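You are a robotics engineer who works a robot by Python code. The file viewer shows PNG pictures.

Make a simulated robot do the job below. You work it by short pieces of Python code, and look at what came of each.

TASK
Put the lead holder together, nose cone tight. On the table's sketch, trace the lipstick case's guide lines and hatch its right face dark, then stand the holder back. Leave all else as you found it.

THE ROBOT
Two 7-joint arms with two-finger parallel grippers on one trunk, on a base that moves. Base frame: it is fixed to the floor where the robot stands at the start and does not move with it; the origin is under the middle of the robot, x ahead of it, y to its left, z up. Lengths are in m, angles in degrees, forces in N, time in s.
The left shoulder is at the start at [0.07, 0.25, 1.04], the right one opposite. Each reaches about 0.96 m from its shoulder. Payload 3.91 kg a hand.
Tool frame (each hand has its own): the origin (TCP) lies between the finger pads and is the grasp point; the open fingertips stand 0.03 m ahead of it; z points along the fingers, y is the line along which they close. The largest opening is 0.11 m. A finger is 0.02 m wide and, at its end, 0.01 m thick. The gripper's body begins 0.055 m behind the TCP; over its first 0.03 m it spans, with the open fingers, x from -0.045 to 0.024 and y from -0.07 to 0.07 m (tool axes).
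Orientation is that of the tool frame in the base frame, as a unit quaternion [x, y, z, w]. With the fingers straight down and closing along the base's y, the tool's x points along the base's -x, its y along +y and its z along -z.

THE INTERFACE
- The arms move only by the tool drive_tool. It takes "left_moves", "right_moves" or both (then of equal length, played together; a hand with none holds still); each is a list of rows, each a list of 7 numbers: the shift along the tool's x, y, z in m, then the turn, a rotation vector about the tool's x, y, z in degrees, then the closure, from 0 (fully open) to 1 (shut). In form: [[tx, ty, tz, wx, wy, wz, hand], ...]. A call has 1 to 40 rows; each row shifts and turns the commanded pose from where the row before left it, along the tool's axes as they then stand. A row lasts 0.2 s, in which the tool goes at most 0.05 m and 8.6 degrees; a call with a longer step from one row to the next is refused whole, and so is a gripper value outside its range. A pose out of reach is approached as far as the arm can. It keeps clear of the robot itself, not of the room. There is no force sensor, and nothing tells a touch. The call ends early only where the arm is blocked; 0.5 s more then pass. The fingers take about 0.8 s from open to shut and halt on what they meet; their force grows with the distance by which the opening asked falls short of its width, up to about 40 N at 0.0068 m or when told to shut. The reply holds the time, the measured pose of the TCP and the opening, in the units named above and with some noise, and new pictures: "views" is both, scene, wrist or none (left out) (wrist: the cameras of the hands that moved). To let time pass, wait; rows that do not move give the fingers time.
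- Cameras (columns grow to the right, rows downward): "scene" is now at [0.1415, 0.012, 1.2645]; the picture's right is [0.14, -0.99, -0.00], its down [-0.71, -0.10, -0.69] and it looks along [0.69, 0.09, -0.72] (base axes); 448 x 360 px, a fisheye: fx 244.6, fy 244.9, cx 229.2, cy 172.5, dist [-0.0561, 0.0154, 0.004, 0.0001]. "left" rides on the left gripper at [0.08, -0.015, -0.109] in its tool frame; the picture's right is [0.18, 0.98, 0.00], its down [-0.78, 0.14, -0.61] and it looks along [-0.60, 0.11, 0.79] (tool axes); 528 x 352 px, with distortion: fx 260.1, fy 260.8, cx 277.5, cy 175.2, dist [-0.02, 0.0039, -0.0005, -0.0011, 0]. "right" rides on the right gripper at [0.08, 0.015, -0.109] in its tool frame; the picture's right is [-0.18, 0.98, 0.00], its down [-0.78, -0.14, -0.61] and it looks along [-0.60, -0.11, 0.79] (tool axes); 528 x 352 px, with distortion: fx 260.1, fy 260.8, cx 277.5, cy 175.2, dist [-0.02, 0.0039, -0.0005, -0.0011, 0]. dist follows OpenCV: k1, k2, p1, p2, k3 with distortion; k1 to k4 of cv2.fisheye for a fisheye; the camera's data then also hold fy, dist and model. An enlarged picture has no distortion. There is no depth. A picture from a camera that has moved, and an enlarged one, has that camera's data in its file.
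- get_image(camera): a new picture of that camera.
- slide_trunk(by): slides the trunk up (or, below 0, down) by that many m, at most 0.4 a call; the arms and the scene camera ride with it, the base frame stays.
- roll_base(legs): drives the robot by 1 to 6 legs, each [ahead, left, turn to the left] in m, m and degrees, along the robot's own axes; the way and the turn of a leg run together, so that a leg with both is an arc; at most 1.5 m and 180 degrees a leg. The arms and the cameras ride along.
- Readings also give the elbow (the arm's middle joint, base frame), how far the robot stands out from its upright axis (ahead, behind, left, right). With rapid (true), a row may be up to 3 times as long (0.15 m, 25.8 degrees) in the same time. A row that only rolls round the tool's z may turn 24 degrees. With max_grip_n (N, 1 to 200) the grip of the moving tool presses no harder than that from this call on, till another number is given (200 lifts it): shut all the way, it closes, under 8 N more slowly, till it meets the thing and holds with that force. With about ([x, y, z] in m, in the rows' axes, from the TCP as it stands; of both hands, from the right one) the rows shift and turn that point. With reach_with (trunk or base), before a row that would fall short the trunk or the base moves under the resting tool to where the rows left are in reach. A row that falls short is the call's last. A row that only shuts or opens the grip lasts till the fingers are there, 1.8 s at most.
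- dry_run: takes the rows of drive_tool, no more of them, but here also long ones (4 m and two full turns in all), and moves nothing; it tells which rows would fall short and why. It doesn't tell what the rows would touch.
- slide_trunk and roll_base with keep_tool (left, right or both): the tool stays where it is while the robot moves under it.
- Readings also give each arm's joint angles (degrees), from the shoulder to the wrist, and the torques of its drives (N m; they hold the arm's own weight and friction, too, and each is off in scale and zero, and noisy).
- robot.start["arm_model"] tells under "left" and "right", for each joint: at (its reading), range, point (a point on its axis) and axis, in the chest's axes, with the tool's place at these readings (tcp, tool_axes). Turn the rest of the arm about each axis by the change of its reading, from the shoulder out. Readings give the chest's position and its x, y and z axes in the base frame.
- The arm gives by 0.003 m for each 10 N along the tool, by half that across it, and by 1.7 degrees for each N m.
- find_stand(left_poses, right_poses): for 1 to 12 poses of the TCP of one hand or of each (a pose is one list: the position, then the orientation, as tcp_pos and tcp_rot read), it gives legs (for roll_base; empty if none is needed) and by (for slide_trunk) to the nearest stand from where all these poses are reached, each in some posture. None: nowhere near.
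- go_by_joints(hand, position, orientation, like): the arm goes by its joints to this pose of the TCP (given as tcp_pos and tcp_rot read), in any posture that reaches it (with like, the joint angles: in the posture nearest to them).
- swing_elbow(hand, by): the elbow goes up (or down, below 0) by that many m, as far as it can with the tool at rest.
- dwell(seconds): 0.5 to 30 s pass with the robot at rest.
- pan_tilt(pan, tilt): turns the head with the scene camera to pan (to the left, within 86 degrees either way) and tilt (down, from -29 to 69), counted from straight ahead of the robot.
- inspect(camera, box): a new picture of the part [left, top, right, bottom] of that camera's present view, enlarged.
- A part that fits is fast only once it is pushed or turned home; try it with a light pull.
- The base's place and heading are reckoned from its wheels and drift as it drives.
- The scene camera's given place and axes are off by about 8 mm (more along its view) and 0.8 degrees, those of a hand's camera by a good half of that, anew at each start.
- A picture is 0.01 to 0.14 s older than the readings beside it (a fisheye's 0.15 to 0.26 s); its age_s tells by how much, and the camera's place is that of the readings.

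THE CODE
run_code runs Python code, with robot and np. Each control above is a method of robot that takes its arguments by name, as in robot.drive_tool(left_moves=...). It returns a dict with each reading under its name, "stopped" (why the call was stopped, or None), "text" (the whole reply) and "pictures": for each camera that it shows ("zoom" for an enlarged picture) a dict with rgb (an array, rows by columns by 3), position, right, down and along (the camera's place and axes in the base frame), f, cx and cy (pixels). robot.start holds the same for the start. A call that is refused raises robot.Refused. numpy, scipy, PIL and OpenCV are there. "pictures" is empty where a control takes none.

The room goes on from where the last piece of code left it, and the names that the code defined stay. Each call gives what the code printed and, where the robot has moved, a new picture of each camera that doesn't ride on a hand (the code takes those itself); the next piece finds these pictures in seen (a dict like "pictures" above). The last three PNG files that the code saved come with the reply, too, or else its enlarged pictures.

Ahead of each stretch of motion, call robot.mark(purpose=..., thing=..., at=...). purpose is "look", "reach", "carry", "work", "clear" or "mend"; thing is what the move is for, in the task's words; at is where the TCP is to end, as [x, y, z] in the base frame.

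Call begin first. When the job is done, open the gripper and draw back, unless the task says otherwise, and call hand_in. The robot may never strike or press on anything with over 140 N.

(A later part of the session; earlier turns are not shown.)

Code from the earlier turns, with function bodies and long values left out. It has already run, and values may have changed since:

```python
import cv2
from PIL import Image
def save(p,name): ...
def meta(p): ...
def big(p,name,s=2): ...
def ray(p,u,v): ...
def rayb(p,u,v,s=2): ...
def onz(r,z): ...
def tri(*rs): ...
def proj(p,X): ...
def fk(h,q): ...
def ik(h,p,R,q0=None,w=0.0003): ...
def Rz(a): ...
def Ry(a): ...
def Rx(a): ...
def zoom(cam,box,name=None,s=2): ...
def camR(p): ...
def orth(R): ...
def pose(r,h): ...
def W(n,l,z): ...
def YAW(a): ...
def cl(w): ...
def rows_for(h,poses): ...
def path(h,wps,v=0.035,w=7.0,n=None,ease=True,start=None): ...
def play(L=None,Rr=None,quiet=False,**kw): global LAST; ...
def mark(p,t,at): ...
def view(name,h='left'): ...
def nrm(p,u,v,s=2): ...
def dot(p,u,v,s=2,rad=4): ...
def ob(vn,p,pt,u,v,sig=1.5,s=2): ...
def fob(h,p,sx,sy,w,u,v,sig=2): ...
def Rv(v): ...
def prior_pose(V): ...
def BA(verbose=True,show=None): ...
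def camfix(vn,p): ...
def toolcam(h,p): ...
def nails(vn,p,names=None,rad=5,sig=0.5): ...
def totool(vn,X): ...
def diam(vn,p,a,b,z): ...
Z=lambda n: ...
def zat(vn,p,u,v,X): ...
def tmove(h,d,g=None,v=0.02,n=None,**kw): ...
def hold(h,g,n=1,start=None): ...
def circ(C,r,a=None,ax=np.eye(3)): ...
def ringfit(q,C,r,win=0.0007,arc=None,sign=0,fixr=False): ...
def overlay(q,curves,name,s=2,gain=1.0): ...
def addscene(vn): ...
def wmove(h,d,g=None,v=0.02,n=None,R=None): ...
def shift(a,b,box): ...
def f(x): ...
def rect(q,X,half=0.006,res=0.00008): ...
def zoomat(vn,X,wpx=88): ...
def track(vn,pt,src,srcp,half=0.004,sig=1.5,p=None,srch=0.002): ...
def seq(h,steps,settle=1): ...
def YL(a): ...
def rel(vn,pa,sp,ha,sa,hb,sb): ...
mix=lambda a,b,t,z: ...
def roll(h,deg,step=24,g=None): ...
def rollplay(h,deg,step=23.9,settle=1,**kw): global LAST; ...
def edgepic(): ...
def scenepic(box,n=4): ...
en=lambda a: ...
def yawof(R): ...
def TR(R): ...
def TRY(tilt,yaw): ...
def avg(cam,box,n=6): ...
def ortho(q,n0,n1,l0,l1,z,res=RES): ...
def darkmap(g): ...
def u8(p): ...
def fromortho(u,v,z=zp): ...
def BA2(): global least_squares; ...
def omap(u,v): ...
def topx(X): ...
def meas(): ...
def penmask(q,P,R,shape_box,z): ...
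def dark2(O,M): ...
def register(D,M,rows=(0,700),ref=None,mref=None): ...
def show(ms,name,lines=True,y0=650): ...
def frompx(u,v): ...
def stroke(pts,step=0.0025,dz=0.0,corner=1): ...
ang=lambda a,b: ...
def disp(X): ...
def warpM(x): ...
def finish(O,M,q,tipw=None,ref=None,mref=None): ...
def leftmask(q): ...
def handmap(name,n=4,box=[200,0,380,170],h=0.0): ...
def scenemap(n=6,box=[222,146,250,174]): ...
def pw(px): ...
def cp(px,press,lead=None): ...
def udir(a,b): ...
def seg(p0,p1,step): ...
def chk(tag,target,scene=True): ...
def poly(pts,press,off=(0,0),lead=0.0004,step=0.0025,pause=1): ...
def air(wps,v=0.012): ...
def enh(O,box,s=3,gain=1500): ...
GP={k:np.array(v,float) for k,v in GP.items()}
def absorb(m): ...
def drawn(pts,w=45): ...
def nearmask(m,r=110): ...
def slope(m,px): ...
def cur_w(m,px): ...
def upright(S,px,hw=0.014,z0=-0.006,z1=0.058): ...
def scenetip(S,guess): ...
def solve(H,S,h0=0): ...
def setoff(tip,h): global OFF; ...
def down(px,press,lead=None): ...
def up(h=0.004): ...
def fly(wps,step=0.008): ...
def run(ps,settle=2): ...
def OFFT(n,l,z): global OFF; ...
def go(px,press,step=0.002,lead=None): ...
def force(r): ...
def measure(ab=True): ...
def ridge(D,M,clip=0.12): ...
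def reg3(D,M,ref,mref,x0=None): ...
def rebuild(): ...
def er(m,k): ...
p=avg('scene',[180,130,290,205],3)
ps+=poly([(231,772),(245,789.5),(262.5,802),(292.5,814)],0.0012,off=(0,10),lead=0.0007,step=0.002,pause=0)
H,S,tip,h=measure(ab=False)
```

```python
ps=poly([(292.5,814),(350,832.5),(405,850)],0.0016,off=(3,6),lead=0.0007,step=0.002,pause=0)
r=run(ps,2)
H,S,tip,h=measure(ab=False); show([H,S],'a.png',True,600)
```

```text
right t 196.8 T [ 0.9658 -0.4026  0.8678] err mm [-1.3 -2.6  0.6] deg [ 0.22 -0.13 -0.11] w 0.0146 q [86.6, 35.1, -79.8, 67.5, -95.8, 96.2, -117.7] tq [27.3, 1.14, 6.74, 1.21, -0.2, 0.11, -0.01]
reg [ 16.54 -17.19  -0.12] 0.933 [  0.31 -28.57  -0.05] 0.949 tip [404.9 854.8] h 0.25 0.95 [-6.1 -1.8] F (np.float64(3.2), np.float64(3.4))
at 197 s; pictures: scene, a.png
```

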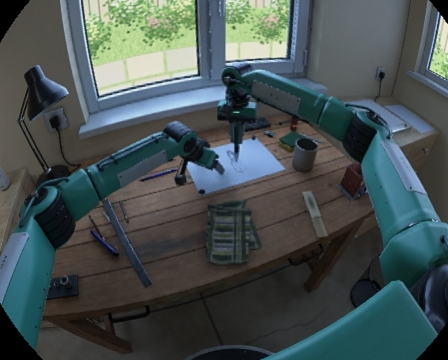

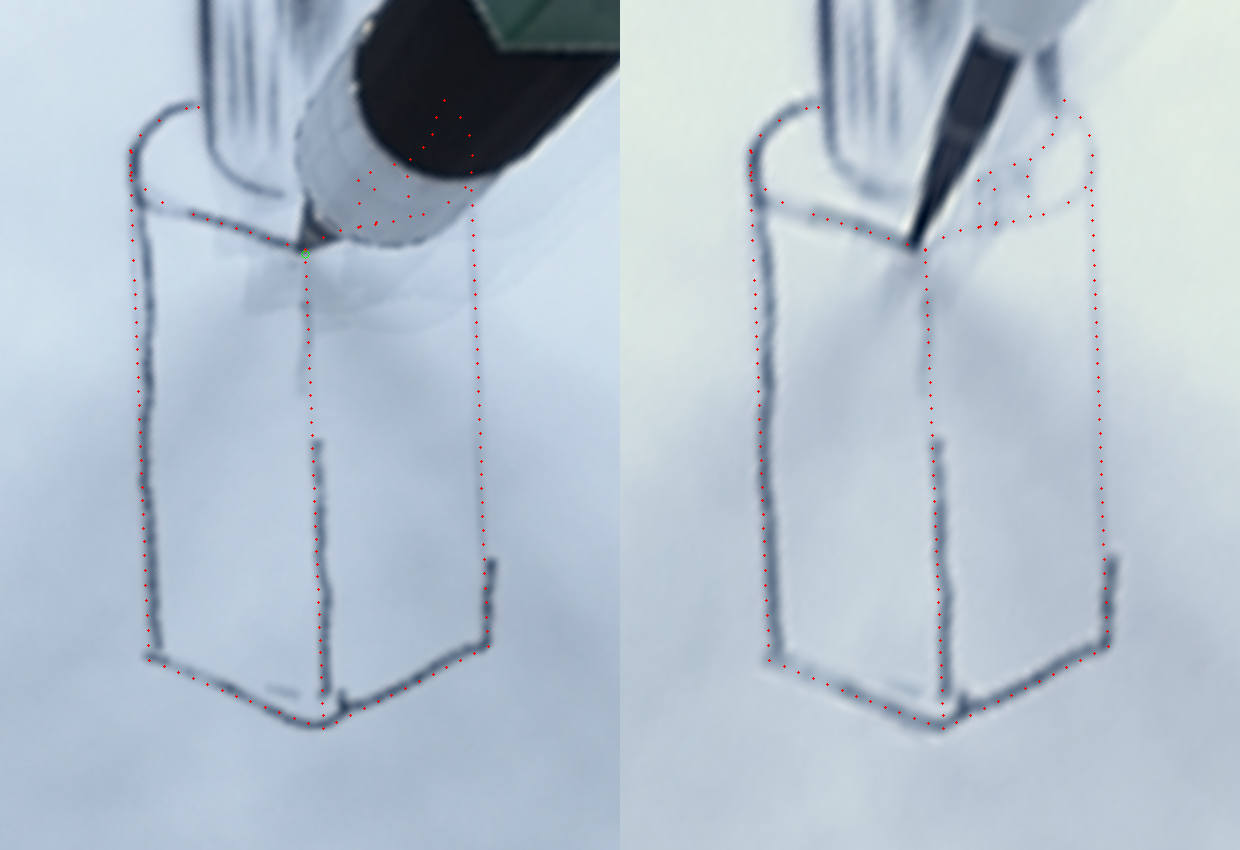

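```python
ps=poly(GP['topR'][:6],0.0019,off=(10,-2),lead=0.0007,step=0.002,pause=0)
ps+=poly(GP['topR'][5:],0.0017,off=(9,-5),lead=0.0007,step=0.002,pause=0)[1:]
r=run(ps,2)
H,S,tip,h=measure(ab=False); show([H,S],'a.png',True,600)
```

```text
right t 200.1 T [ 0.9758 -0.4181  0.8678] err mm [-1.2 -1.3  0.7] deg [ 0.01  0.11 -0.27] w 0.0146 q [86.9, 34.9, -80.0, 64.3, -96.1, 96.2, -120.7] tq [26.97, 0.42, 6.34, 1.32, -0.11, -0.27, 0.02]
reg [  8.42 -21.5   -0.06] 0.94 [  0.97 -32.56  -0.12] 0.938 tip [570.9 767.3] h -0.06 0.97 [6.1 1.9] F (np.float64(4.3), np.float64(4.1))
at 200 s; pictures: scene, a.png
```

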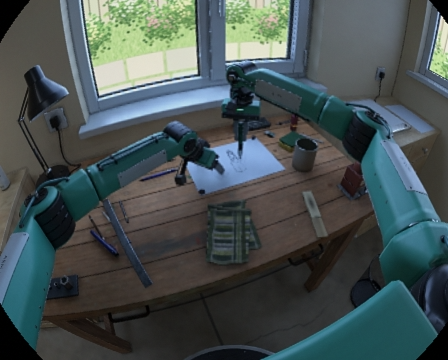

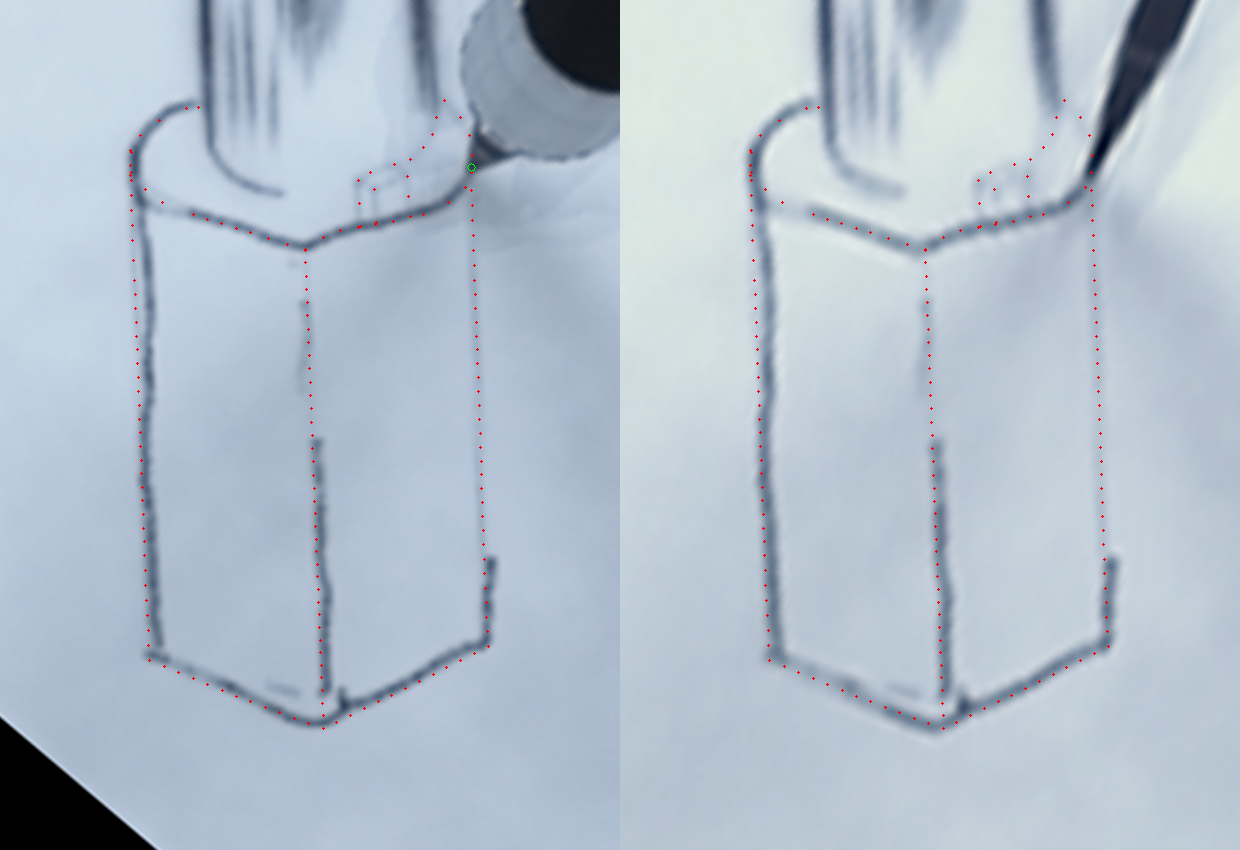

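```python
drawn(np.vstack([GP['topL'],GP['topR']]))
mark('work','trace right shoulder and right guide line',cp(GP['right'][-1],0.001))
ps=up(0.003)+fly([((535,692),0.0035),((543,699),0.002)],0.004)
r=run(ps,2)
H,S,tip,h=measure(ab=False); show([H,S],'a.png',True,600)
```

```text
right t 201.8 T [ 0.982  -0.4155  0.8704] err mm [-1.1 -2.7 -0.4] deg [ 0.01  0.11 -0.27] w 0.0146 q [87.3, 33.6, -80.0, 62.2, -96.2, 96.2, -121.4] tq [29.97, -0.53, 7.57, 1.2, 0.04, -0.09, -0.03]
reg [ 16.67 -23.34  -0.17] 0.955 [ -2.56 -32.09  -0.1 ] 0.952 tip [543.  694.2] h 2.45 0.97 [6.7 2. ] F (np.float64(0.4), np.float64(0.1))
at 202 s; pictures: scene, a.png
```

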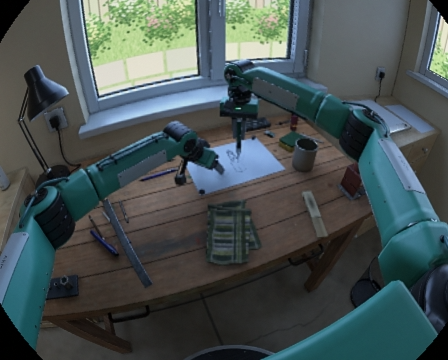

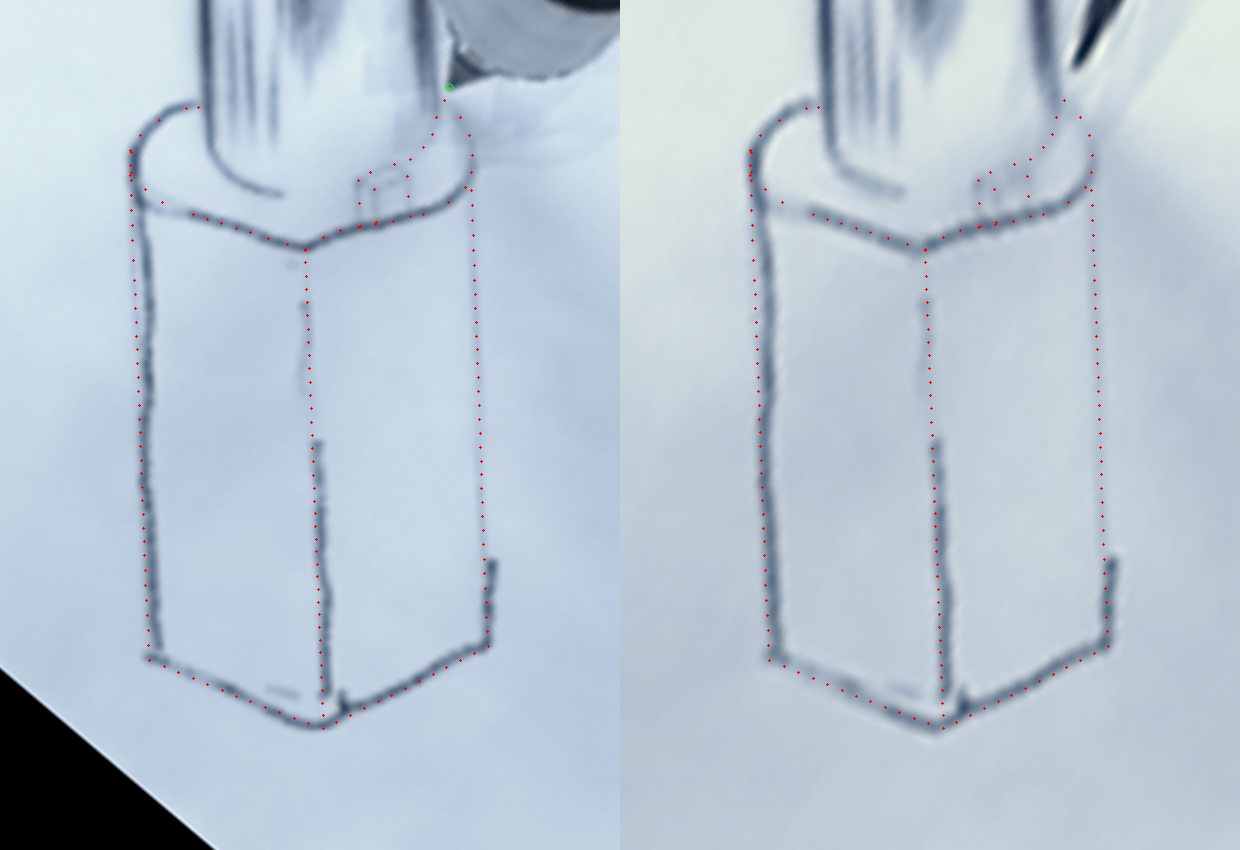

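```python
ps=down((543,703),0.0018); ps+=[ps[-1]]
ps+=poly([(544,700),(559.5,717),(569,735),(572,755),(571,790),(572.5,835)],0.0018,off=(1,9),lead=0.0007,step=0.002,pause=0)
r=run(ps,2)
H,S,tip,h=measure(ab=False); show([H,S],'a.png',True,600)
```

```text
right t 205.5 T [ 0.9667 -0.4175  0.8685] err mm [-1.2 -1.6  1.5] deg [-0.12 -0.1  -0.27] w 0.0146 q [86.6, 36.1, -79.8, 67.0, -96.0, 96.2, -119.2] tq [26.85, -0.56, 7.17, 1.44, 0.18, 0.1, -0.11]
reg [  8.68 -13.92  -0.2 ] 0.888 [ -3.88 -21.73   0.29] 0.751 tip [568.9 838.5] h 0.24 0.98 [5.4 1.7] F (np.float64(3.9), np.float64(2.1))
at 206 s; pictures: scene, a.png
```

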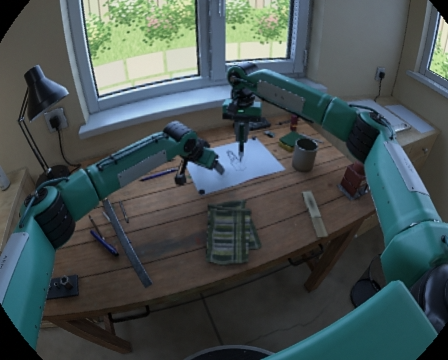

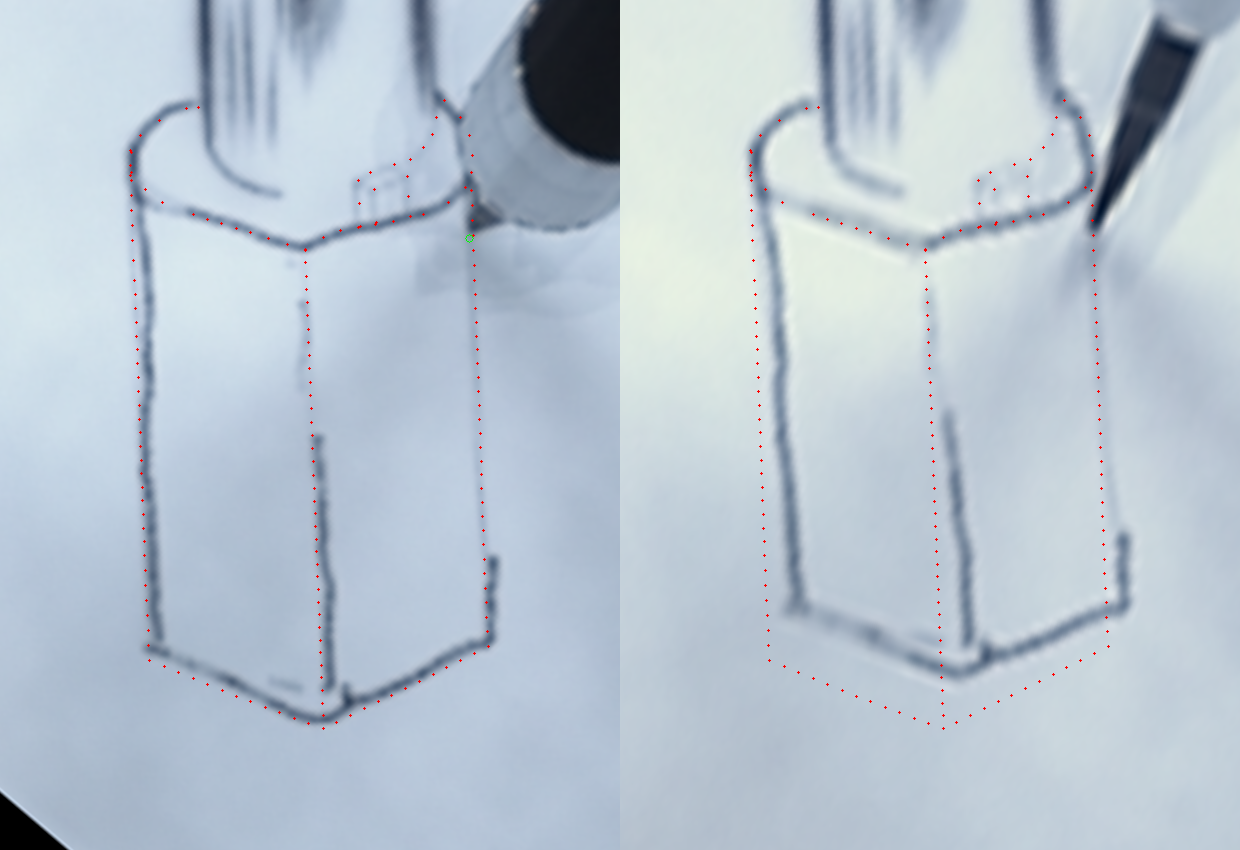

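```python
ps=poly([(572.5,835),(574,880),(578,985)],0.0016,off=(4,9),lead=0.0007,step=0.002,pause=0)
r=run(ps,2)
H,S,tip,h=measure(ab=False); show([H,S],'a.png',True,600)
```

```text
right t 208.0 T [ 0.9508 -0.4179  0.8686] err mm [-2.1 -1.   1.4] deg [-0.01 -0.11 -0.27] w 0.0146 q [86.3, 38.2, -79.6, 71.0, -95.7, 96.4, -117.3] tq [26.09, 0.64, 7.13, 1.65, 0.03, 0.0, 0.05]
reg [ 7.81 -3.29  0.09] 0.805 [ -4.83 -25.45   0.72] 0.625 tip [579.8 978.6] h -0.31 0.98 [4.8 1.6] F (np.float64(3.9), np.float64(3.0))
at 208 s; pictures: scene, a.png
```

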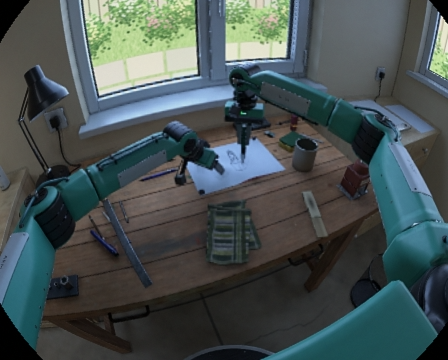

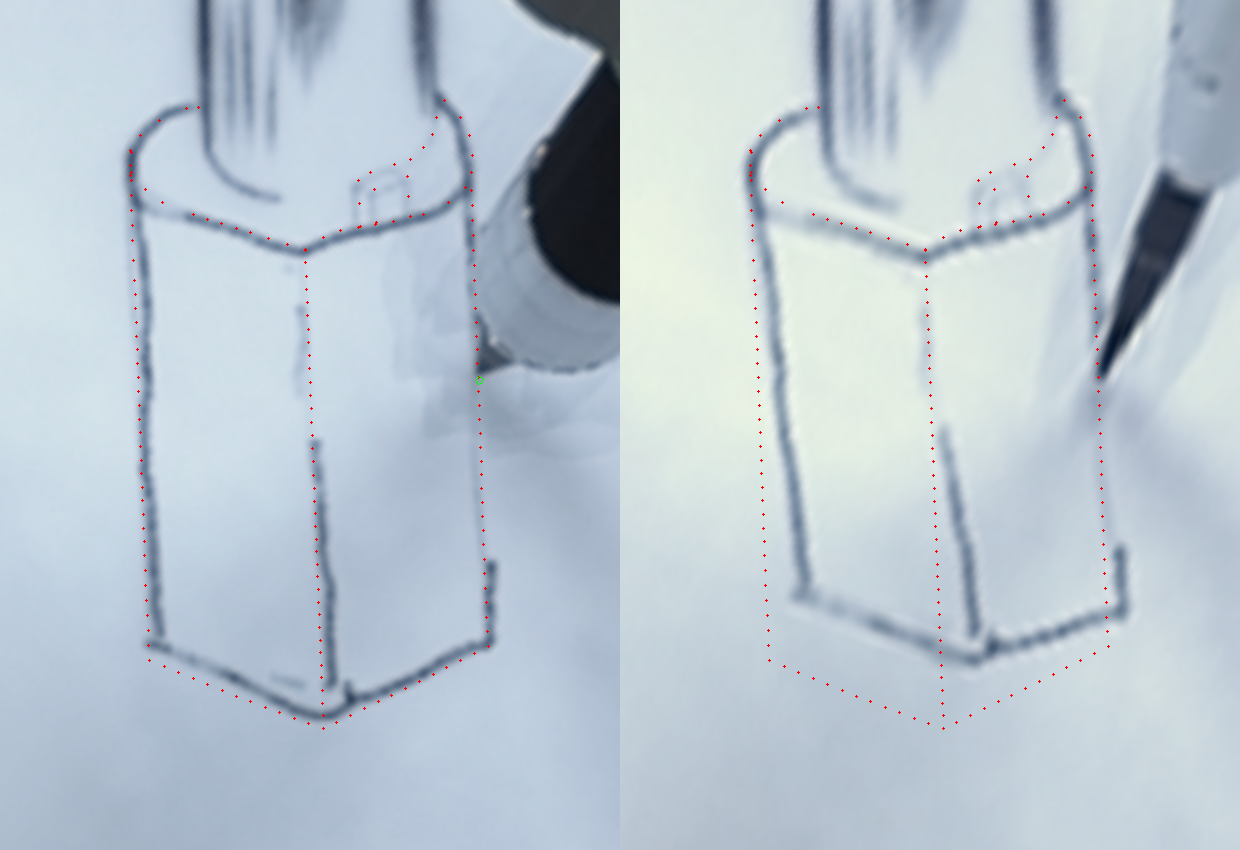

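```python
ps=poly([(578,985),(579,1005),(582.5,1130),(585.5,1205)],0.0017,off=(3,12),lead=0.0007,step=0.002,pause=0)
r=run(ps,2)
H,S,tip,h=measure(ab=False); show([H,S],'a.png',True,600)
```

```text
right t 211.3 T [ 0.9299 -0.4189  0.8682] err mm [-0.7 -1.3  1.1] deg [-0.02 -0.23 -0.27] w 0.0146 q [85.7, 41.1, -79.3, 77.0, -95.3, 96.6, -114.3] tq [24.97, 0.26, 7.31, 0.77, 0.21, 0.13, -0.08]
reg [ 11.53 -15.66   0.64] 0.815 [ -2.53 -44.49   0.95] 0.564 tip [ 588.4 1192.6] h -2.65 0.99 [7.  2.5] F (np.float64(4.2), np.float64(3.6))
at 211 s; pictures: scene, a.png
```

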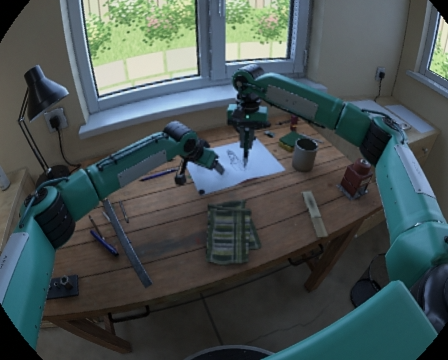

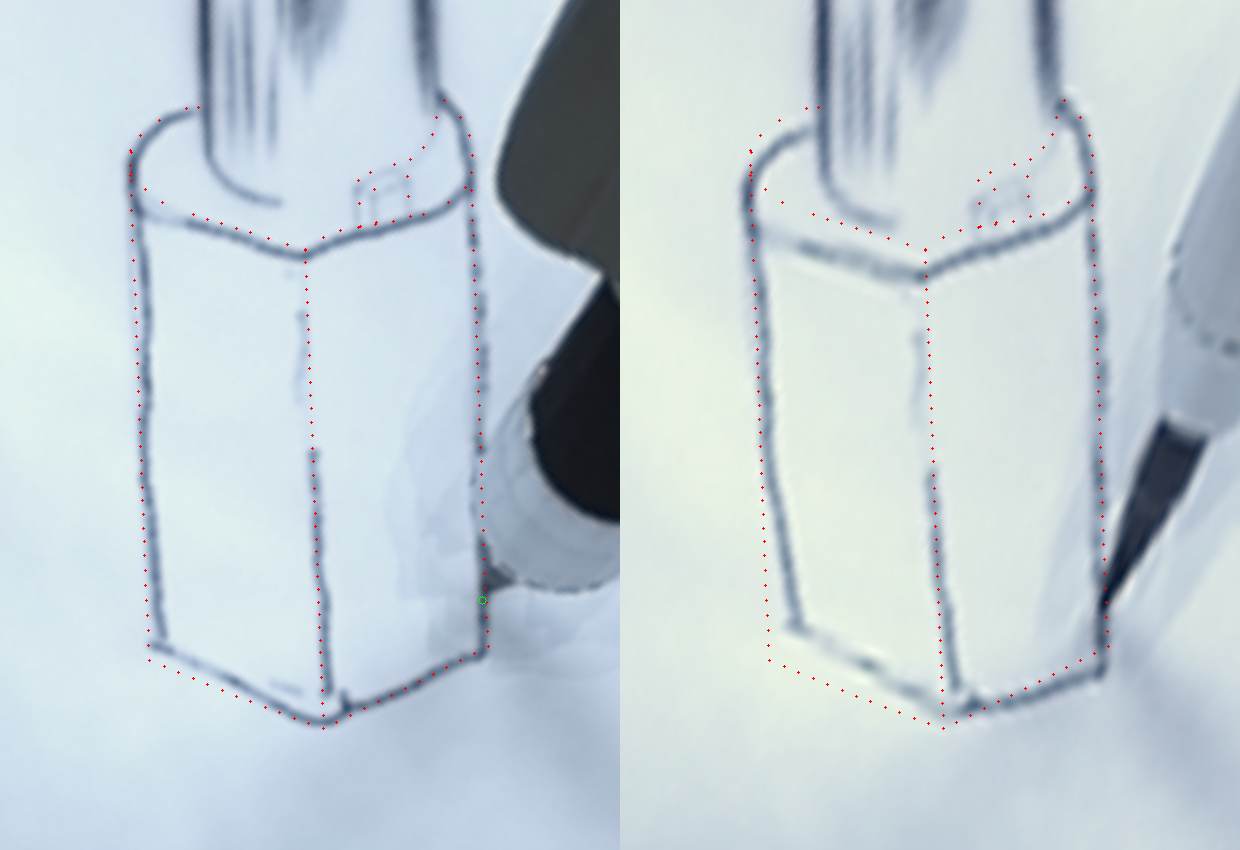

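```python
drawn(np.vstack([GP['shR'],GP['right']]))
ps=go((587,1192),0.0012,0.002); ps+=[ps[-1]]+up(0.005)
r=play(None,ps,quiet=True)
mark('work','trace middle guide line',cp(GP['mid'][-1],0.001))
r=run(air([((480,980),0.007),((400,835),0.005),((404,849),0.003)]),2)
H,S,tip,h=measure(ab=False); show([H,S],'a.png',True,600)
```

```text
right t 214.5 T [ 0.9667 -0.3996  0.8703] err mm [-1.3 -0.6 -1.5] deg [ 0.   -0.   -0.11] w 0.0146 q [86.8, 34.7, -79.7, 67.1, -95.9, 96.6, -117.7] tq [28.98, -0.26, 7.95, 1.36, -0.02, -0.14, 0.03]
reg [  9.75 -15.43  -0.  ] 0.938 [ -2.62 -28.62   0.01] 0.944 tip [397.7 843.5] h 2.63 0.94 [6.  1.7] F (np.float64(0.8), np.float64(-0.3))
at 215 s; pictures: scene, a.png
```

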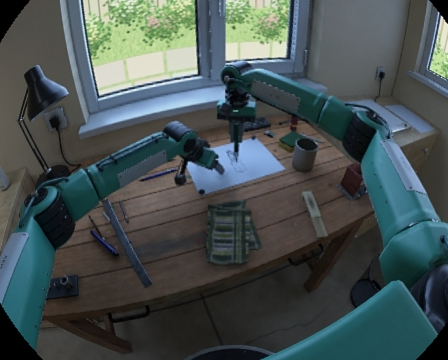

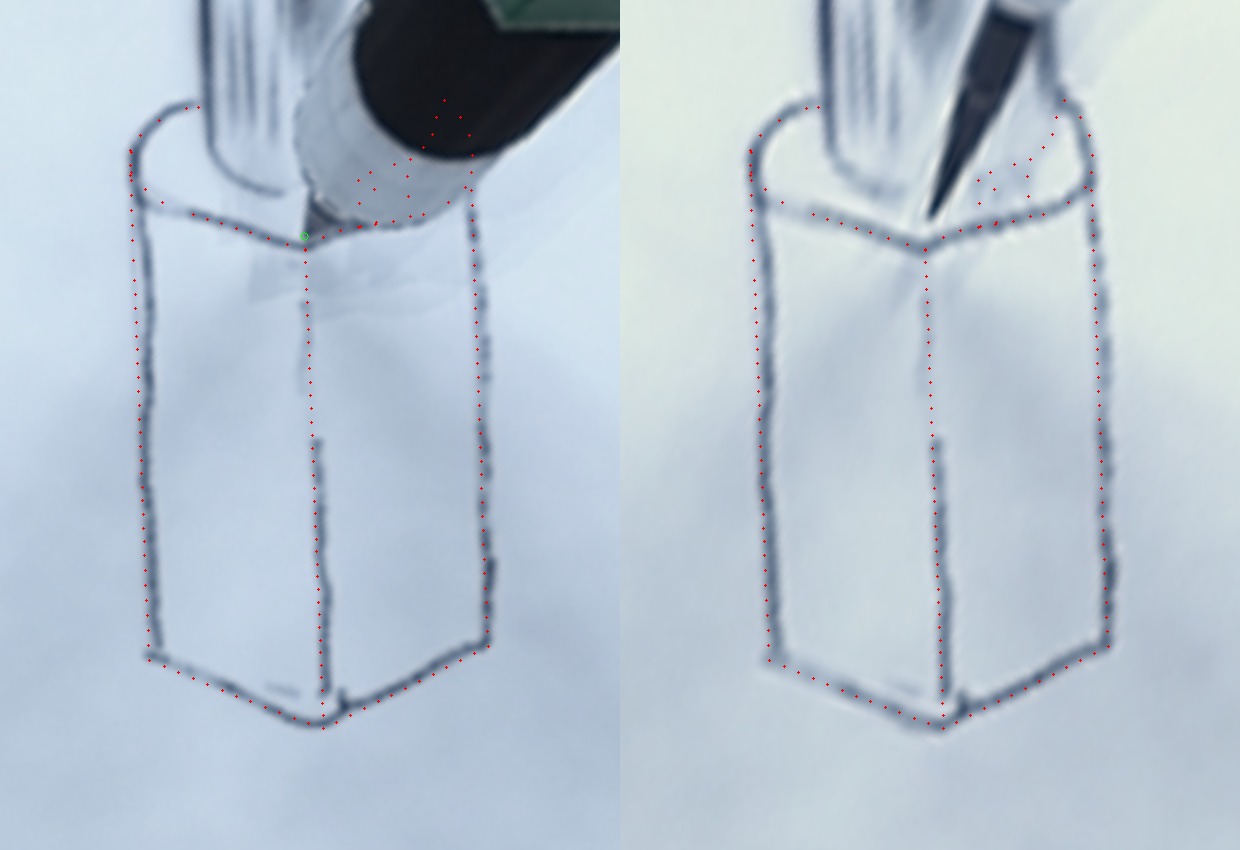

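```python
ps=down((407,853),0.0020); ps+=[ps[-1]]
ps+=poly([(405,849),(409,960)],0.0020,off=(1,9),lead=0.0007,step=0.002,pause=0)
r=run(ps,2)
H,S,tip,h=measure(ab=False); show([H,S],'a.png',True,600)
```

```text
right t 217.4 T [ 0.954  -0.4002  0.8671] err mm [-1.3 -0.5  0.3] deg [-0.13 -0.22 -0.11] w 0.0146 q [86.3, 36.5, -79.6, 70.8, -95.9, 96.5, -115.8] tq [26.24, 0.12, 6.86, 1.36, 0.08, -0.02, -0.02]
reg [  5.3  -10.44  -0.06] 0.91 [ -0.45 -24.86  -0.21] 0.926 tip [396.6 962.9] h 0.28 0.97 [2.6 0.8] F (np.float64(3.9), np.float64(3.7))
at 217 s; pictures: scene, a.png
```

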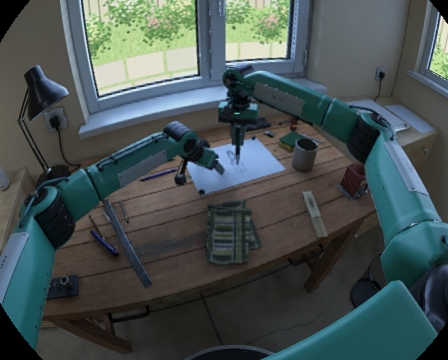

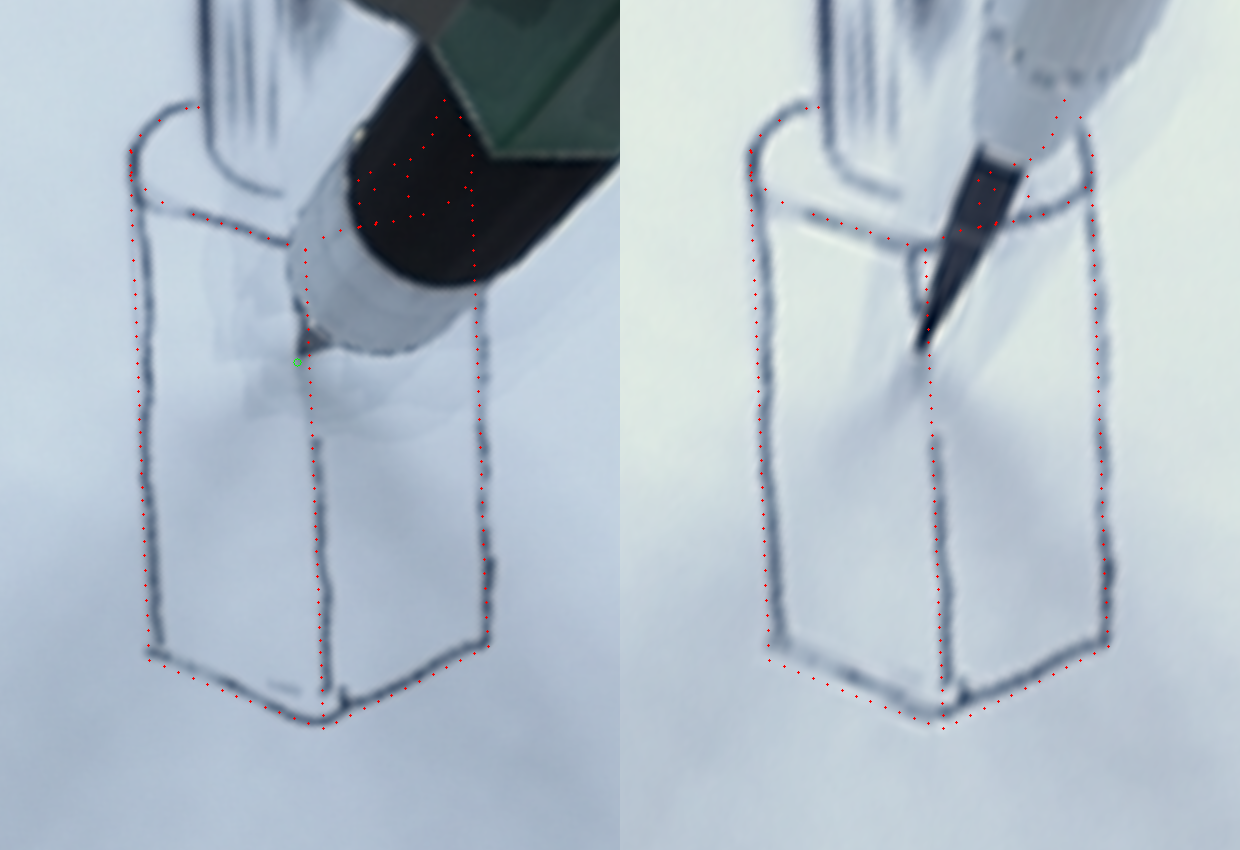

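```python
ps=poly([(409,960),(413,1075)],0.0020,off=(8,10),lead=0.0007,step=0.002,pause=0)
r=run(ps,2)
H,S,tip,h=measure(ab=False); show([H,S],'a.png',True,600)
```

```text
right t 219.3 T [ 0.9416 -0.4016  0.8689] err mm [-2.1 -0.7  2.1] deg [-0.12 -0.1  -0.11] w 0.0146 q [86.0, 38.1, -79.4, 74.0, -95.6, 96.7, -114.3] tq [26.01, -0.46, 7.33, 1.11, 0.11, 0.02, -0.06]
reg [ 15.63 -10.74  -0.02] 0.899 [ -2.22 -25.62  -0.03] 0.949 tip [ 414.2 1085. ] h -0.57 0.98 [1.8 0.5] F (np.float64(3.4), np.float64(2.9))
at 222 s; pictures: scene, a.png
```

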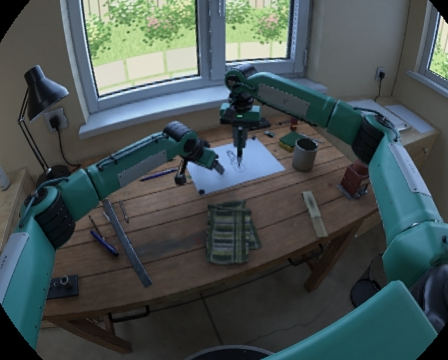

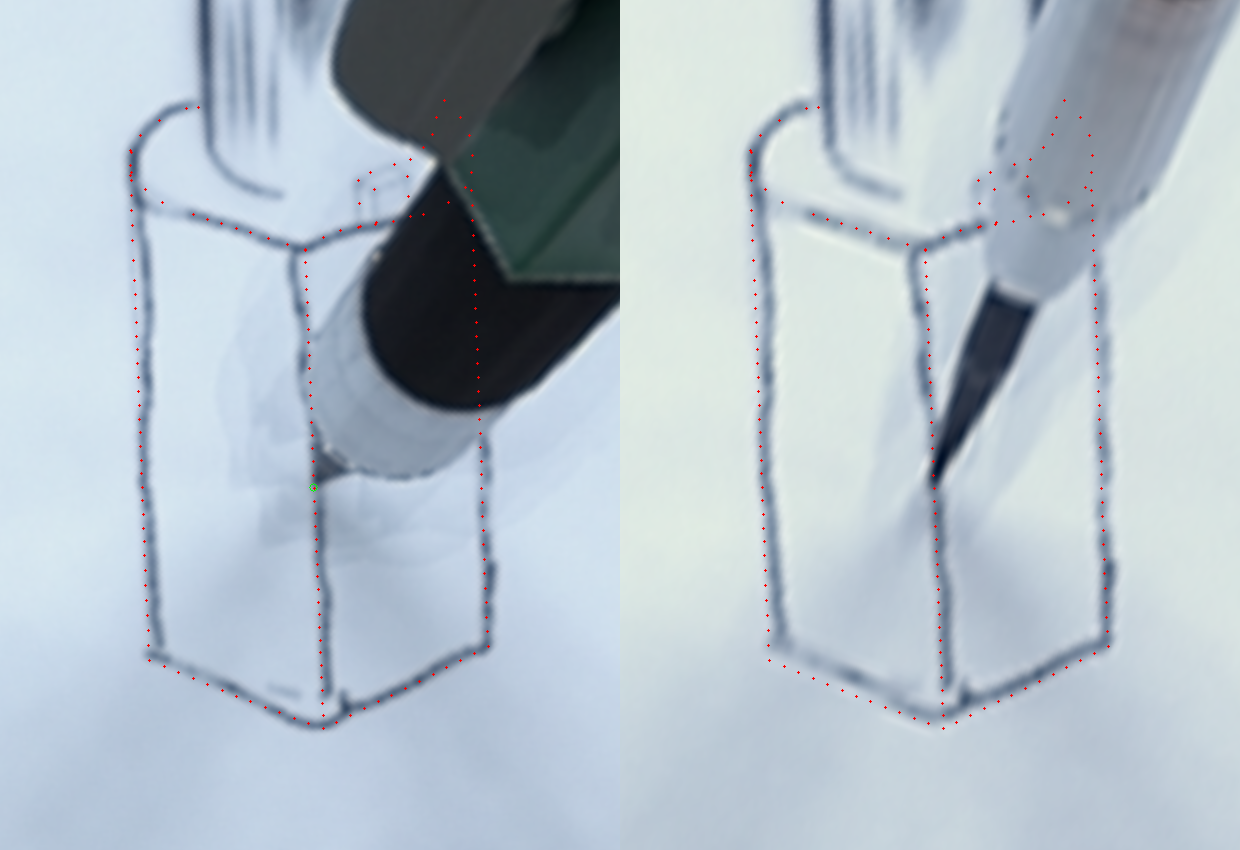

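```python
ps=poly([(413,1075),(423,1322)],0.0020,off=(4,8),lead=0.0007,step=0.0025,pause=0)
r=run(ps,2)
H,S,tip,h=measure(ab=False); show([H,S],'a.png',True,600)
```

```text
right t 227.3 T [ 0.9178 -0.4018  0.8673] err mm [-1.4 -0.3  0.5] deg [-0.14 -0.33 -0.11] w 0.0146 q [85.4, 41.1, -79.1, 80.2, -95.2, 96.9, -111.1] tq [24.63, 0.44, 7.19, 1.2, 0.23, 0.13, 0.01]
reg [12.16 -6.01  0.16] 0.94 [ -3.34 -20.68   0.16] 0.957 tip [ 414.  1316.6] h 0.47 0.98 [0.7 0.2] F (np.float64(3.9), np.float64(4.5))
at 227 s; pictures: scene, a.png
```

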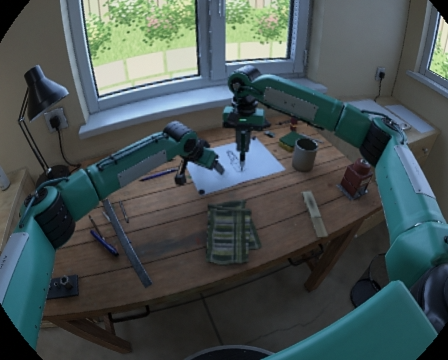

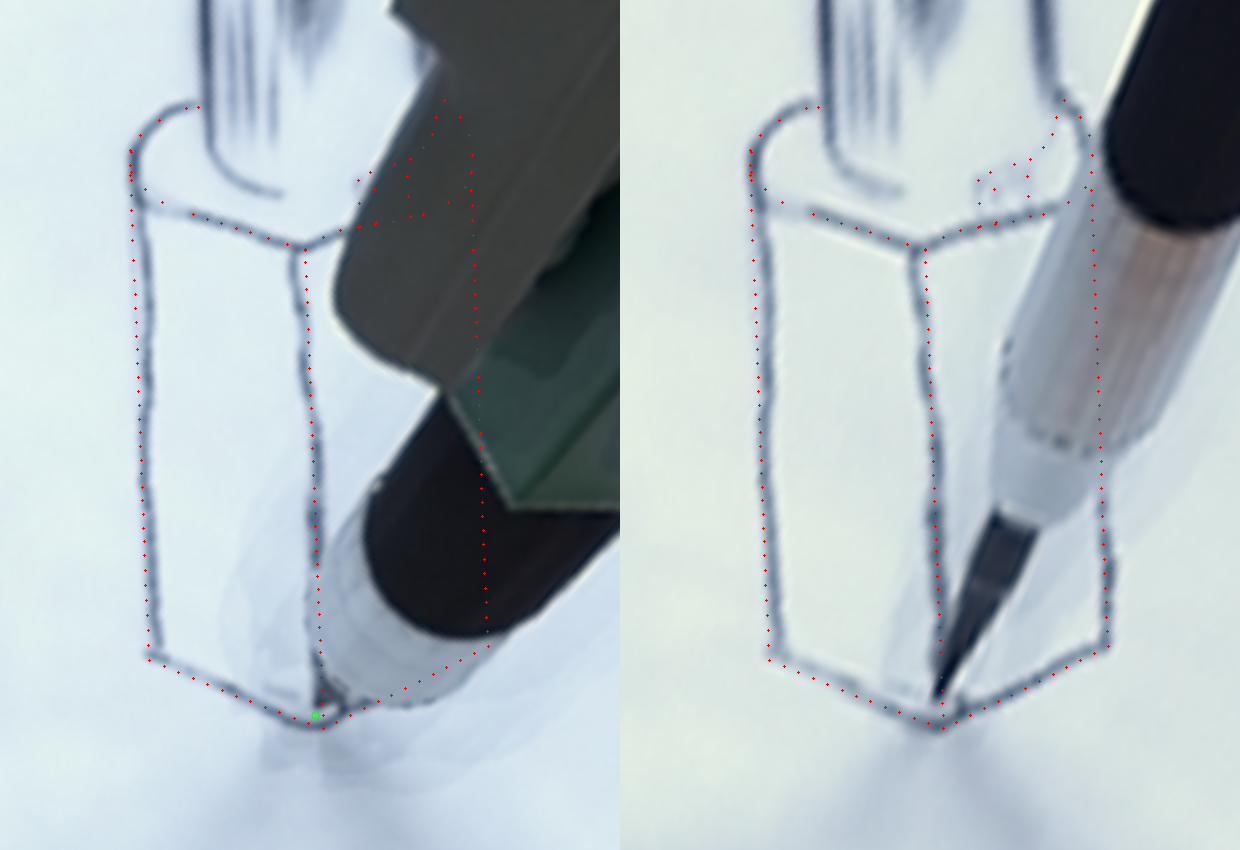

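```python
ps=poly([(423,1322),(427,1339)],0.0020,off=(5,8),lead=0.0007,step=0.002,pause=2)
ps+=go((429,1338),0.0008,0.002)+up(0.005)
r=play(None,ps,quiet=True); drawn(GP['mid'])
mark('work','trace the small catch on the lipstick case',cp(GP['c2'][-1],0.001))
r=run(air([((440,1000),0.007),((455,770),0.005),((458,780),0.0025)]),2)
H,S,tip,h=measure(ab=False); show([H,S],'a.png',True,600)
```

```text
right t 231.1 T [ 0.9735 -0.4036  0.8705] err mm [-1.5  0.8 -0.8] deg [ 0.   -0.   -0.27] w 0.0146 q [86.9, 34.1, -79.6, 64.9, -96.2, 96.6, -119.2] tq [29.51, 0.81, 7.65, 1.86, 0.0, -0.17, 0.06]
reg [  1.7  -16.95   0.04] 0.948 [ -2.66 -28.66   0.01] 0.939 tip [447.7 773.1] h 2.9 0.95 [6.4 1.8] F (np.float64(0.5), np.float64(0.3))
at 231 s; pictures: scene, a.png
```

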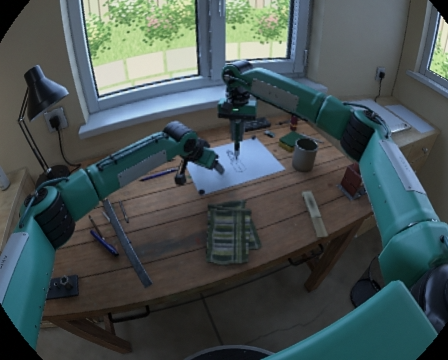

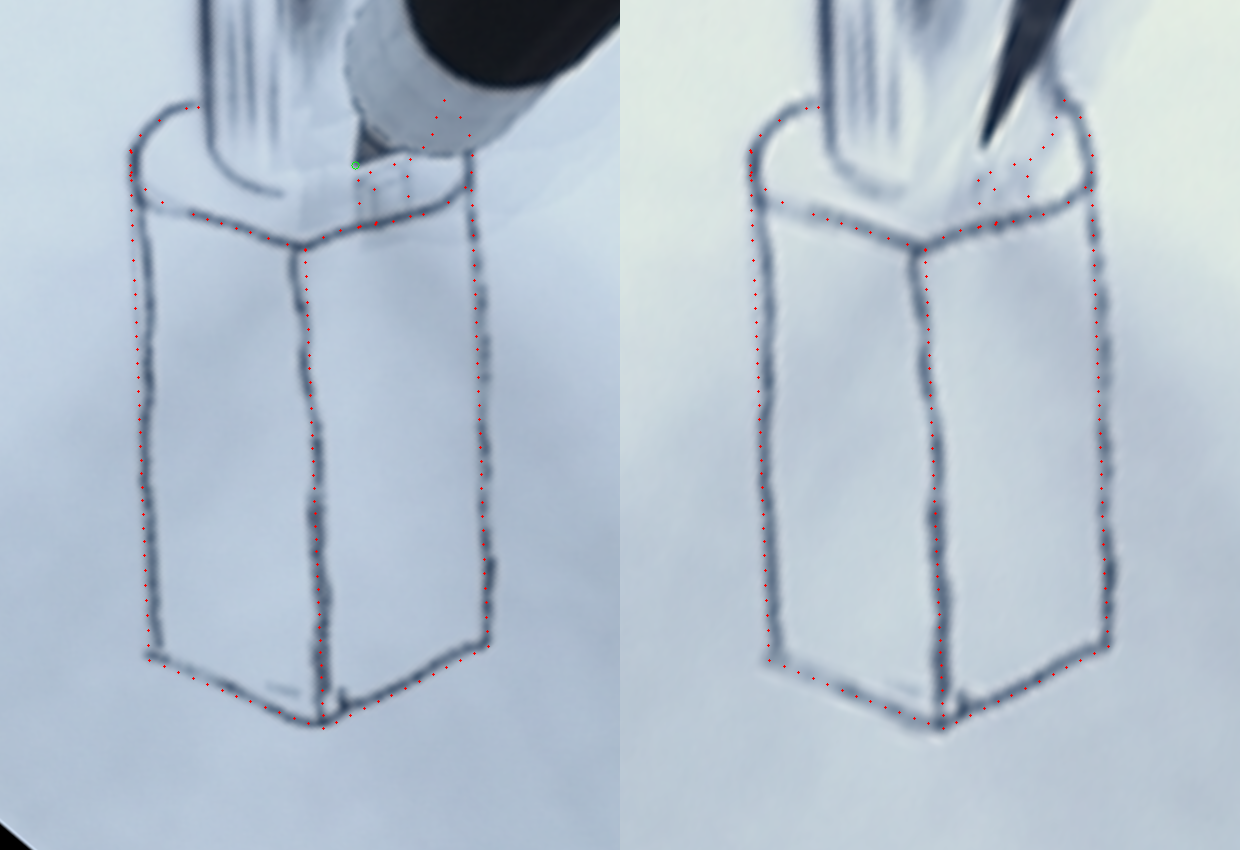

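```python
ps=down((470,785),0.0020); ps+=[ps[-1]]
ps+=poly([(458,780),(460,822)],0.0020,off=(12,9),lead=0.0007,step=0.0015,pause=1)
ps+=poly([(460,822),(458,780)],0.0018,off=(11,-5),lead=0.0007,step=0.0015,pause=0)
r=run(ps,2)
H,S,tip,h=measure(ab=False); show([H,S],'a.png',True,600)
```

```text
right t 234.6 T [ 0.9742 -0.4056  0.8679] err mm [-1.9 -0.1  0.9] deg [-0.1   0.12 -0.01] w 0.0146 q [86.7, 33.8, -79.7, 64.4, -96.2, 96.6, -119.5] tq [28.2, -0.6, 7.12, 1.26, -0.11, -0.51, -0.03]
reg [ 11.84 -17.72  -0.05] 0.911 [ -2.06 -48.83   0.34] 0.828 tip [454.8 779.1] h -1.24 0.94 [10.8  3.1] F (np.float64(2.4), np.float64(1.8))
at 235 s; pictures: scene, a.png
```

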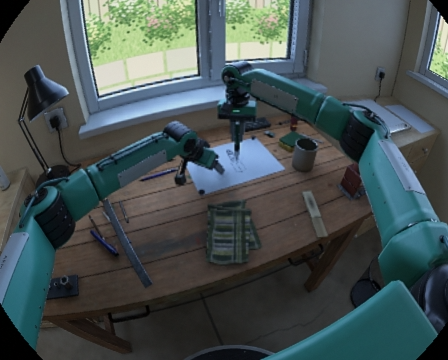

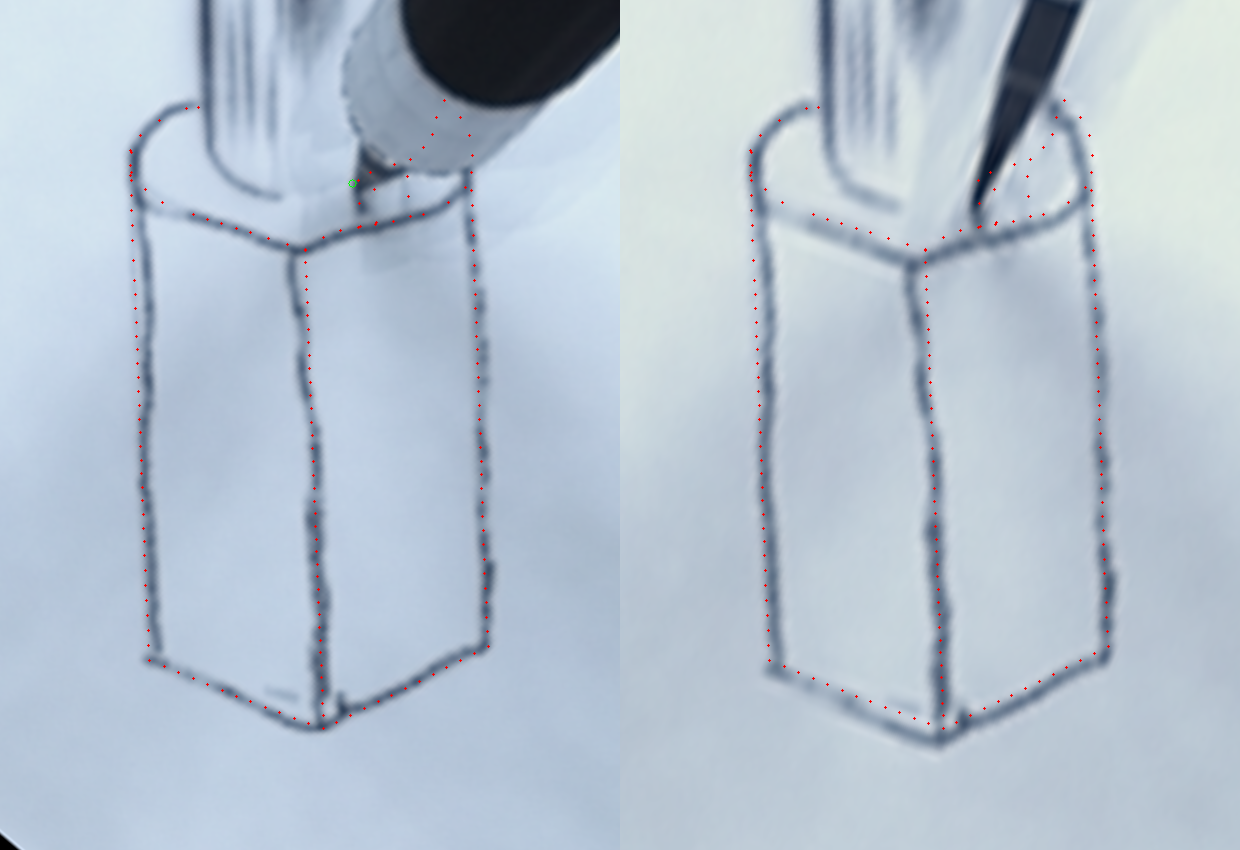

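```python
ps=poly([(458,780),(470,772.5),(494,764.5)],0.0022,off=(16,-4),lead=0.0007,step=0.0015,pause=1)
ps+=poly([(494,764.5),(506.5,776),(510,820)],0.0022,off=(13,12),lead=0.0007,step=0.0015,pause=0)
r=run(ps,2)
H,S,tip,h=measure(ab=False); show([H,S],'a.png',True,600)
```

```text
right t 237.7 T [ 0.9679 -0.412   0.8679] err mm [-1.1 -1.   1.3] deg [ 0.09 -0.24 -0.16] w 0.0146 q [86.5, 35.4, -79.5, 66.5, -96.3, 96.2, -119.1] tq [25.46, -0.26, 5.93, 0.86, 0.05, 0.23, -0.03]
reg [  4.91 -14.99   0.04] 0.942 [ -1.05 -25.32  -0.05] 0.943 tip [508.3 816. ] h 0.15 0.94 [1.5 0.5] F (np.float64(5.9), np.float64(5.8))
at 238 s; pictures: scene, a.png
```

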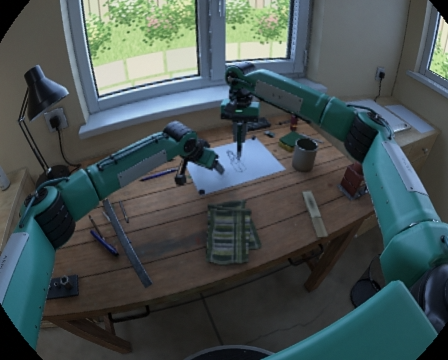

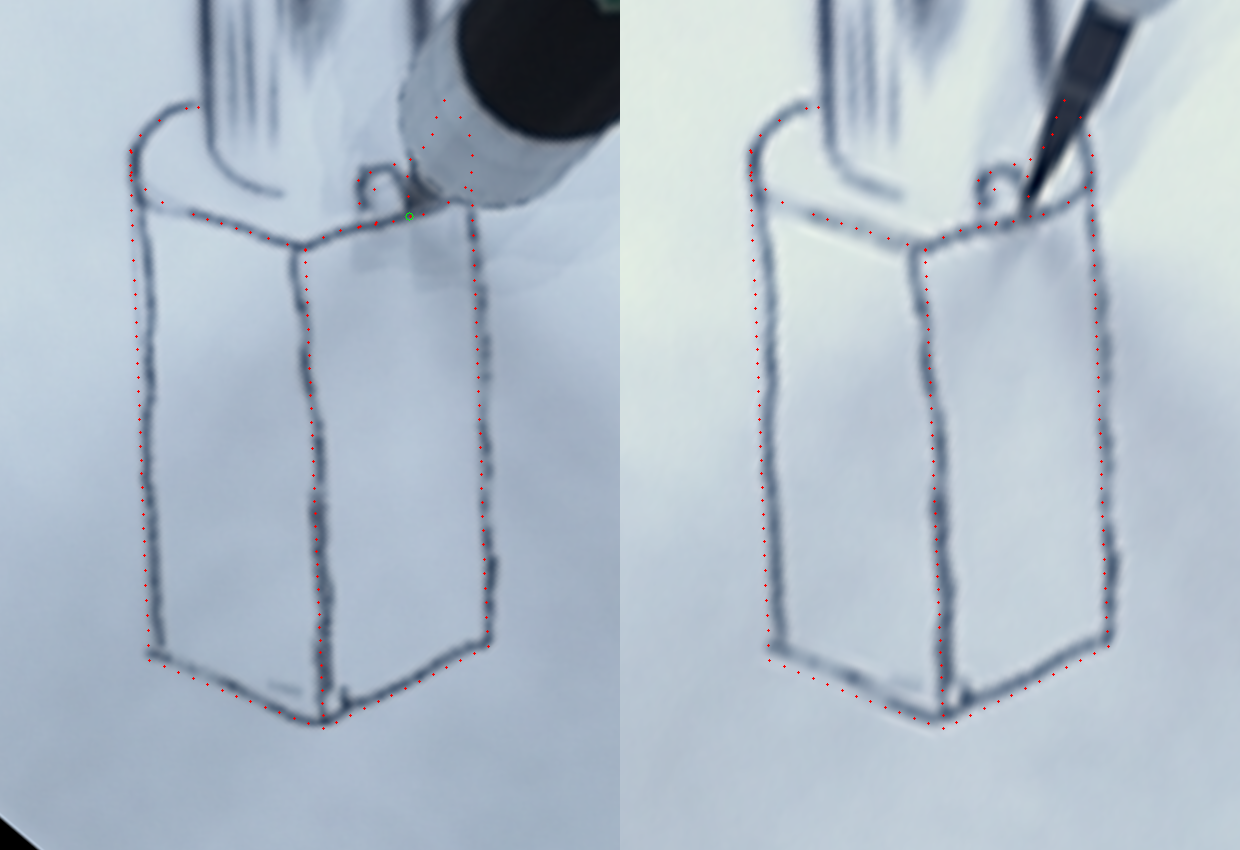

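```python
drawn(GP['c1'])
ps=go((519,826),0.0008,0.002)+up(0.003)+fly([((472,826),0.003),((478,824),0.0018)],0.004)
r=run(ps,2)
H,S,tip,h=measure(ab=False); show([H,S],'a.png',True,600)
```

```text
right t 239.4 T [ 0.9685 -0.4083  0.8713] err mm [-2.1 -1.8  0.7] deg [ 0.11 -0.01 -0.11] w 0.0146 q [86.8, 34.9, -79.5, 66.3, -96.1, 96.7, -118.7] tq [29.16, 0.0, 8.1, 1.72, 0.01, -0.1, -0.05]
reg [ 13.24 -13.7   -0.09] 0.947 [ -1.83 -29.54  -0.02] 0.952 tip [466.3 820.8] h 3.44 0.93 [-1.1 -0.3] F (np.float64(0.7), np.float64(-0.8))
at 239 s; pictures: scene, a.png
```

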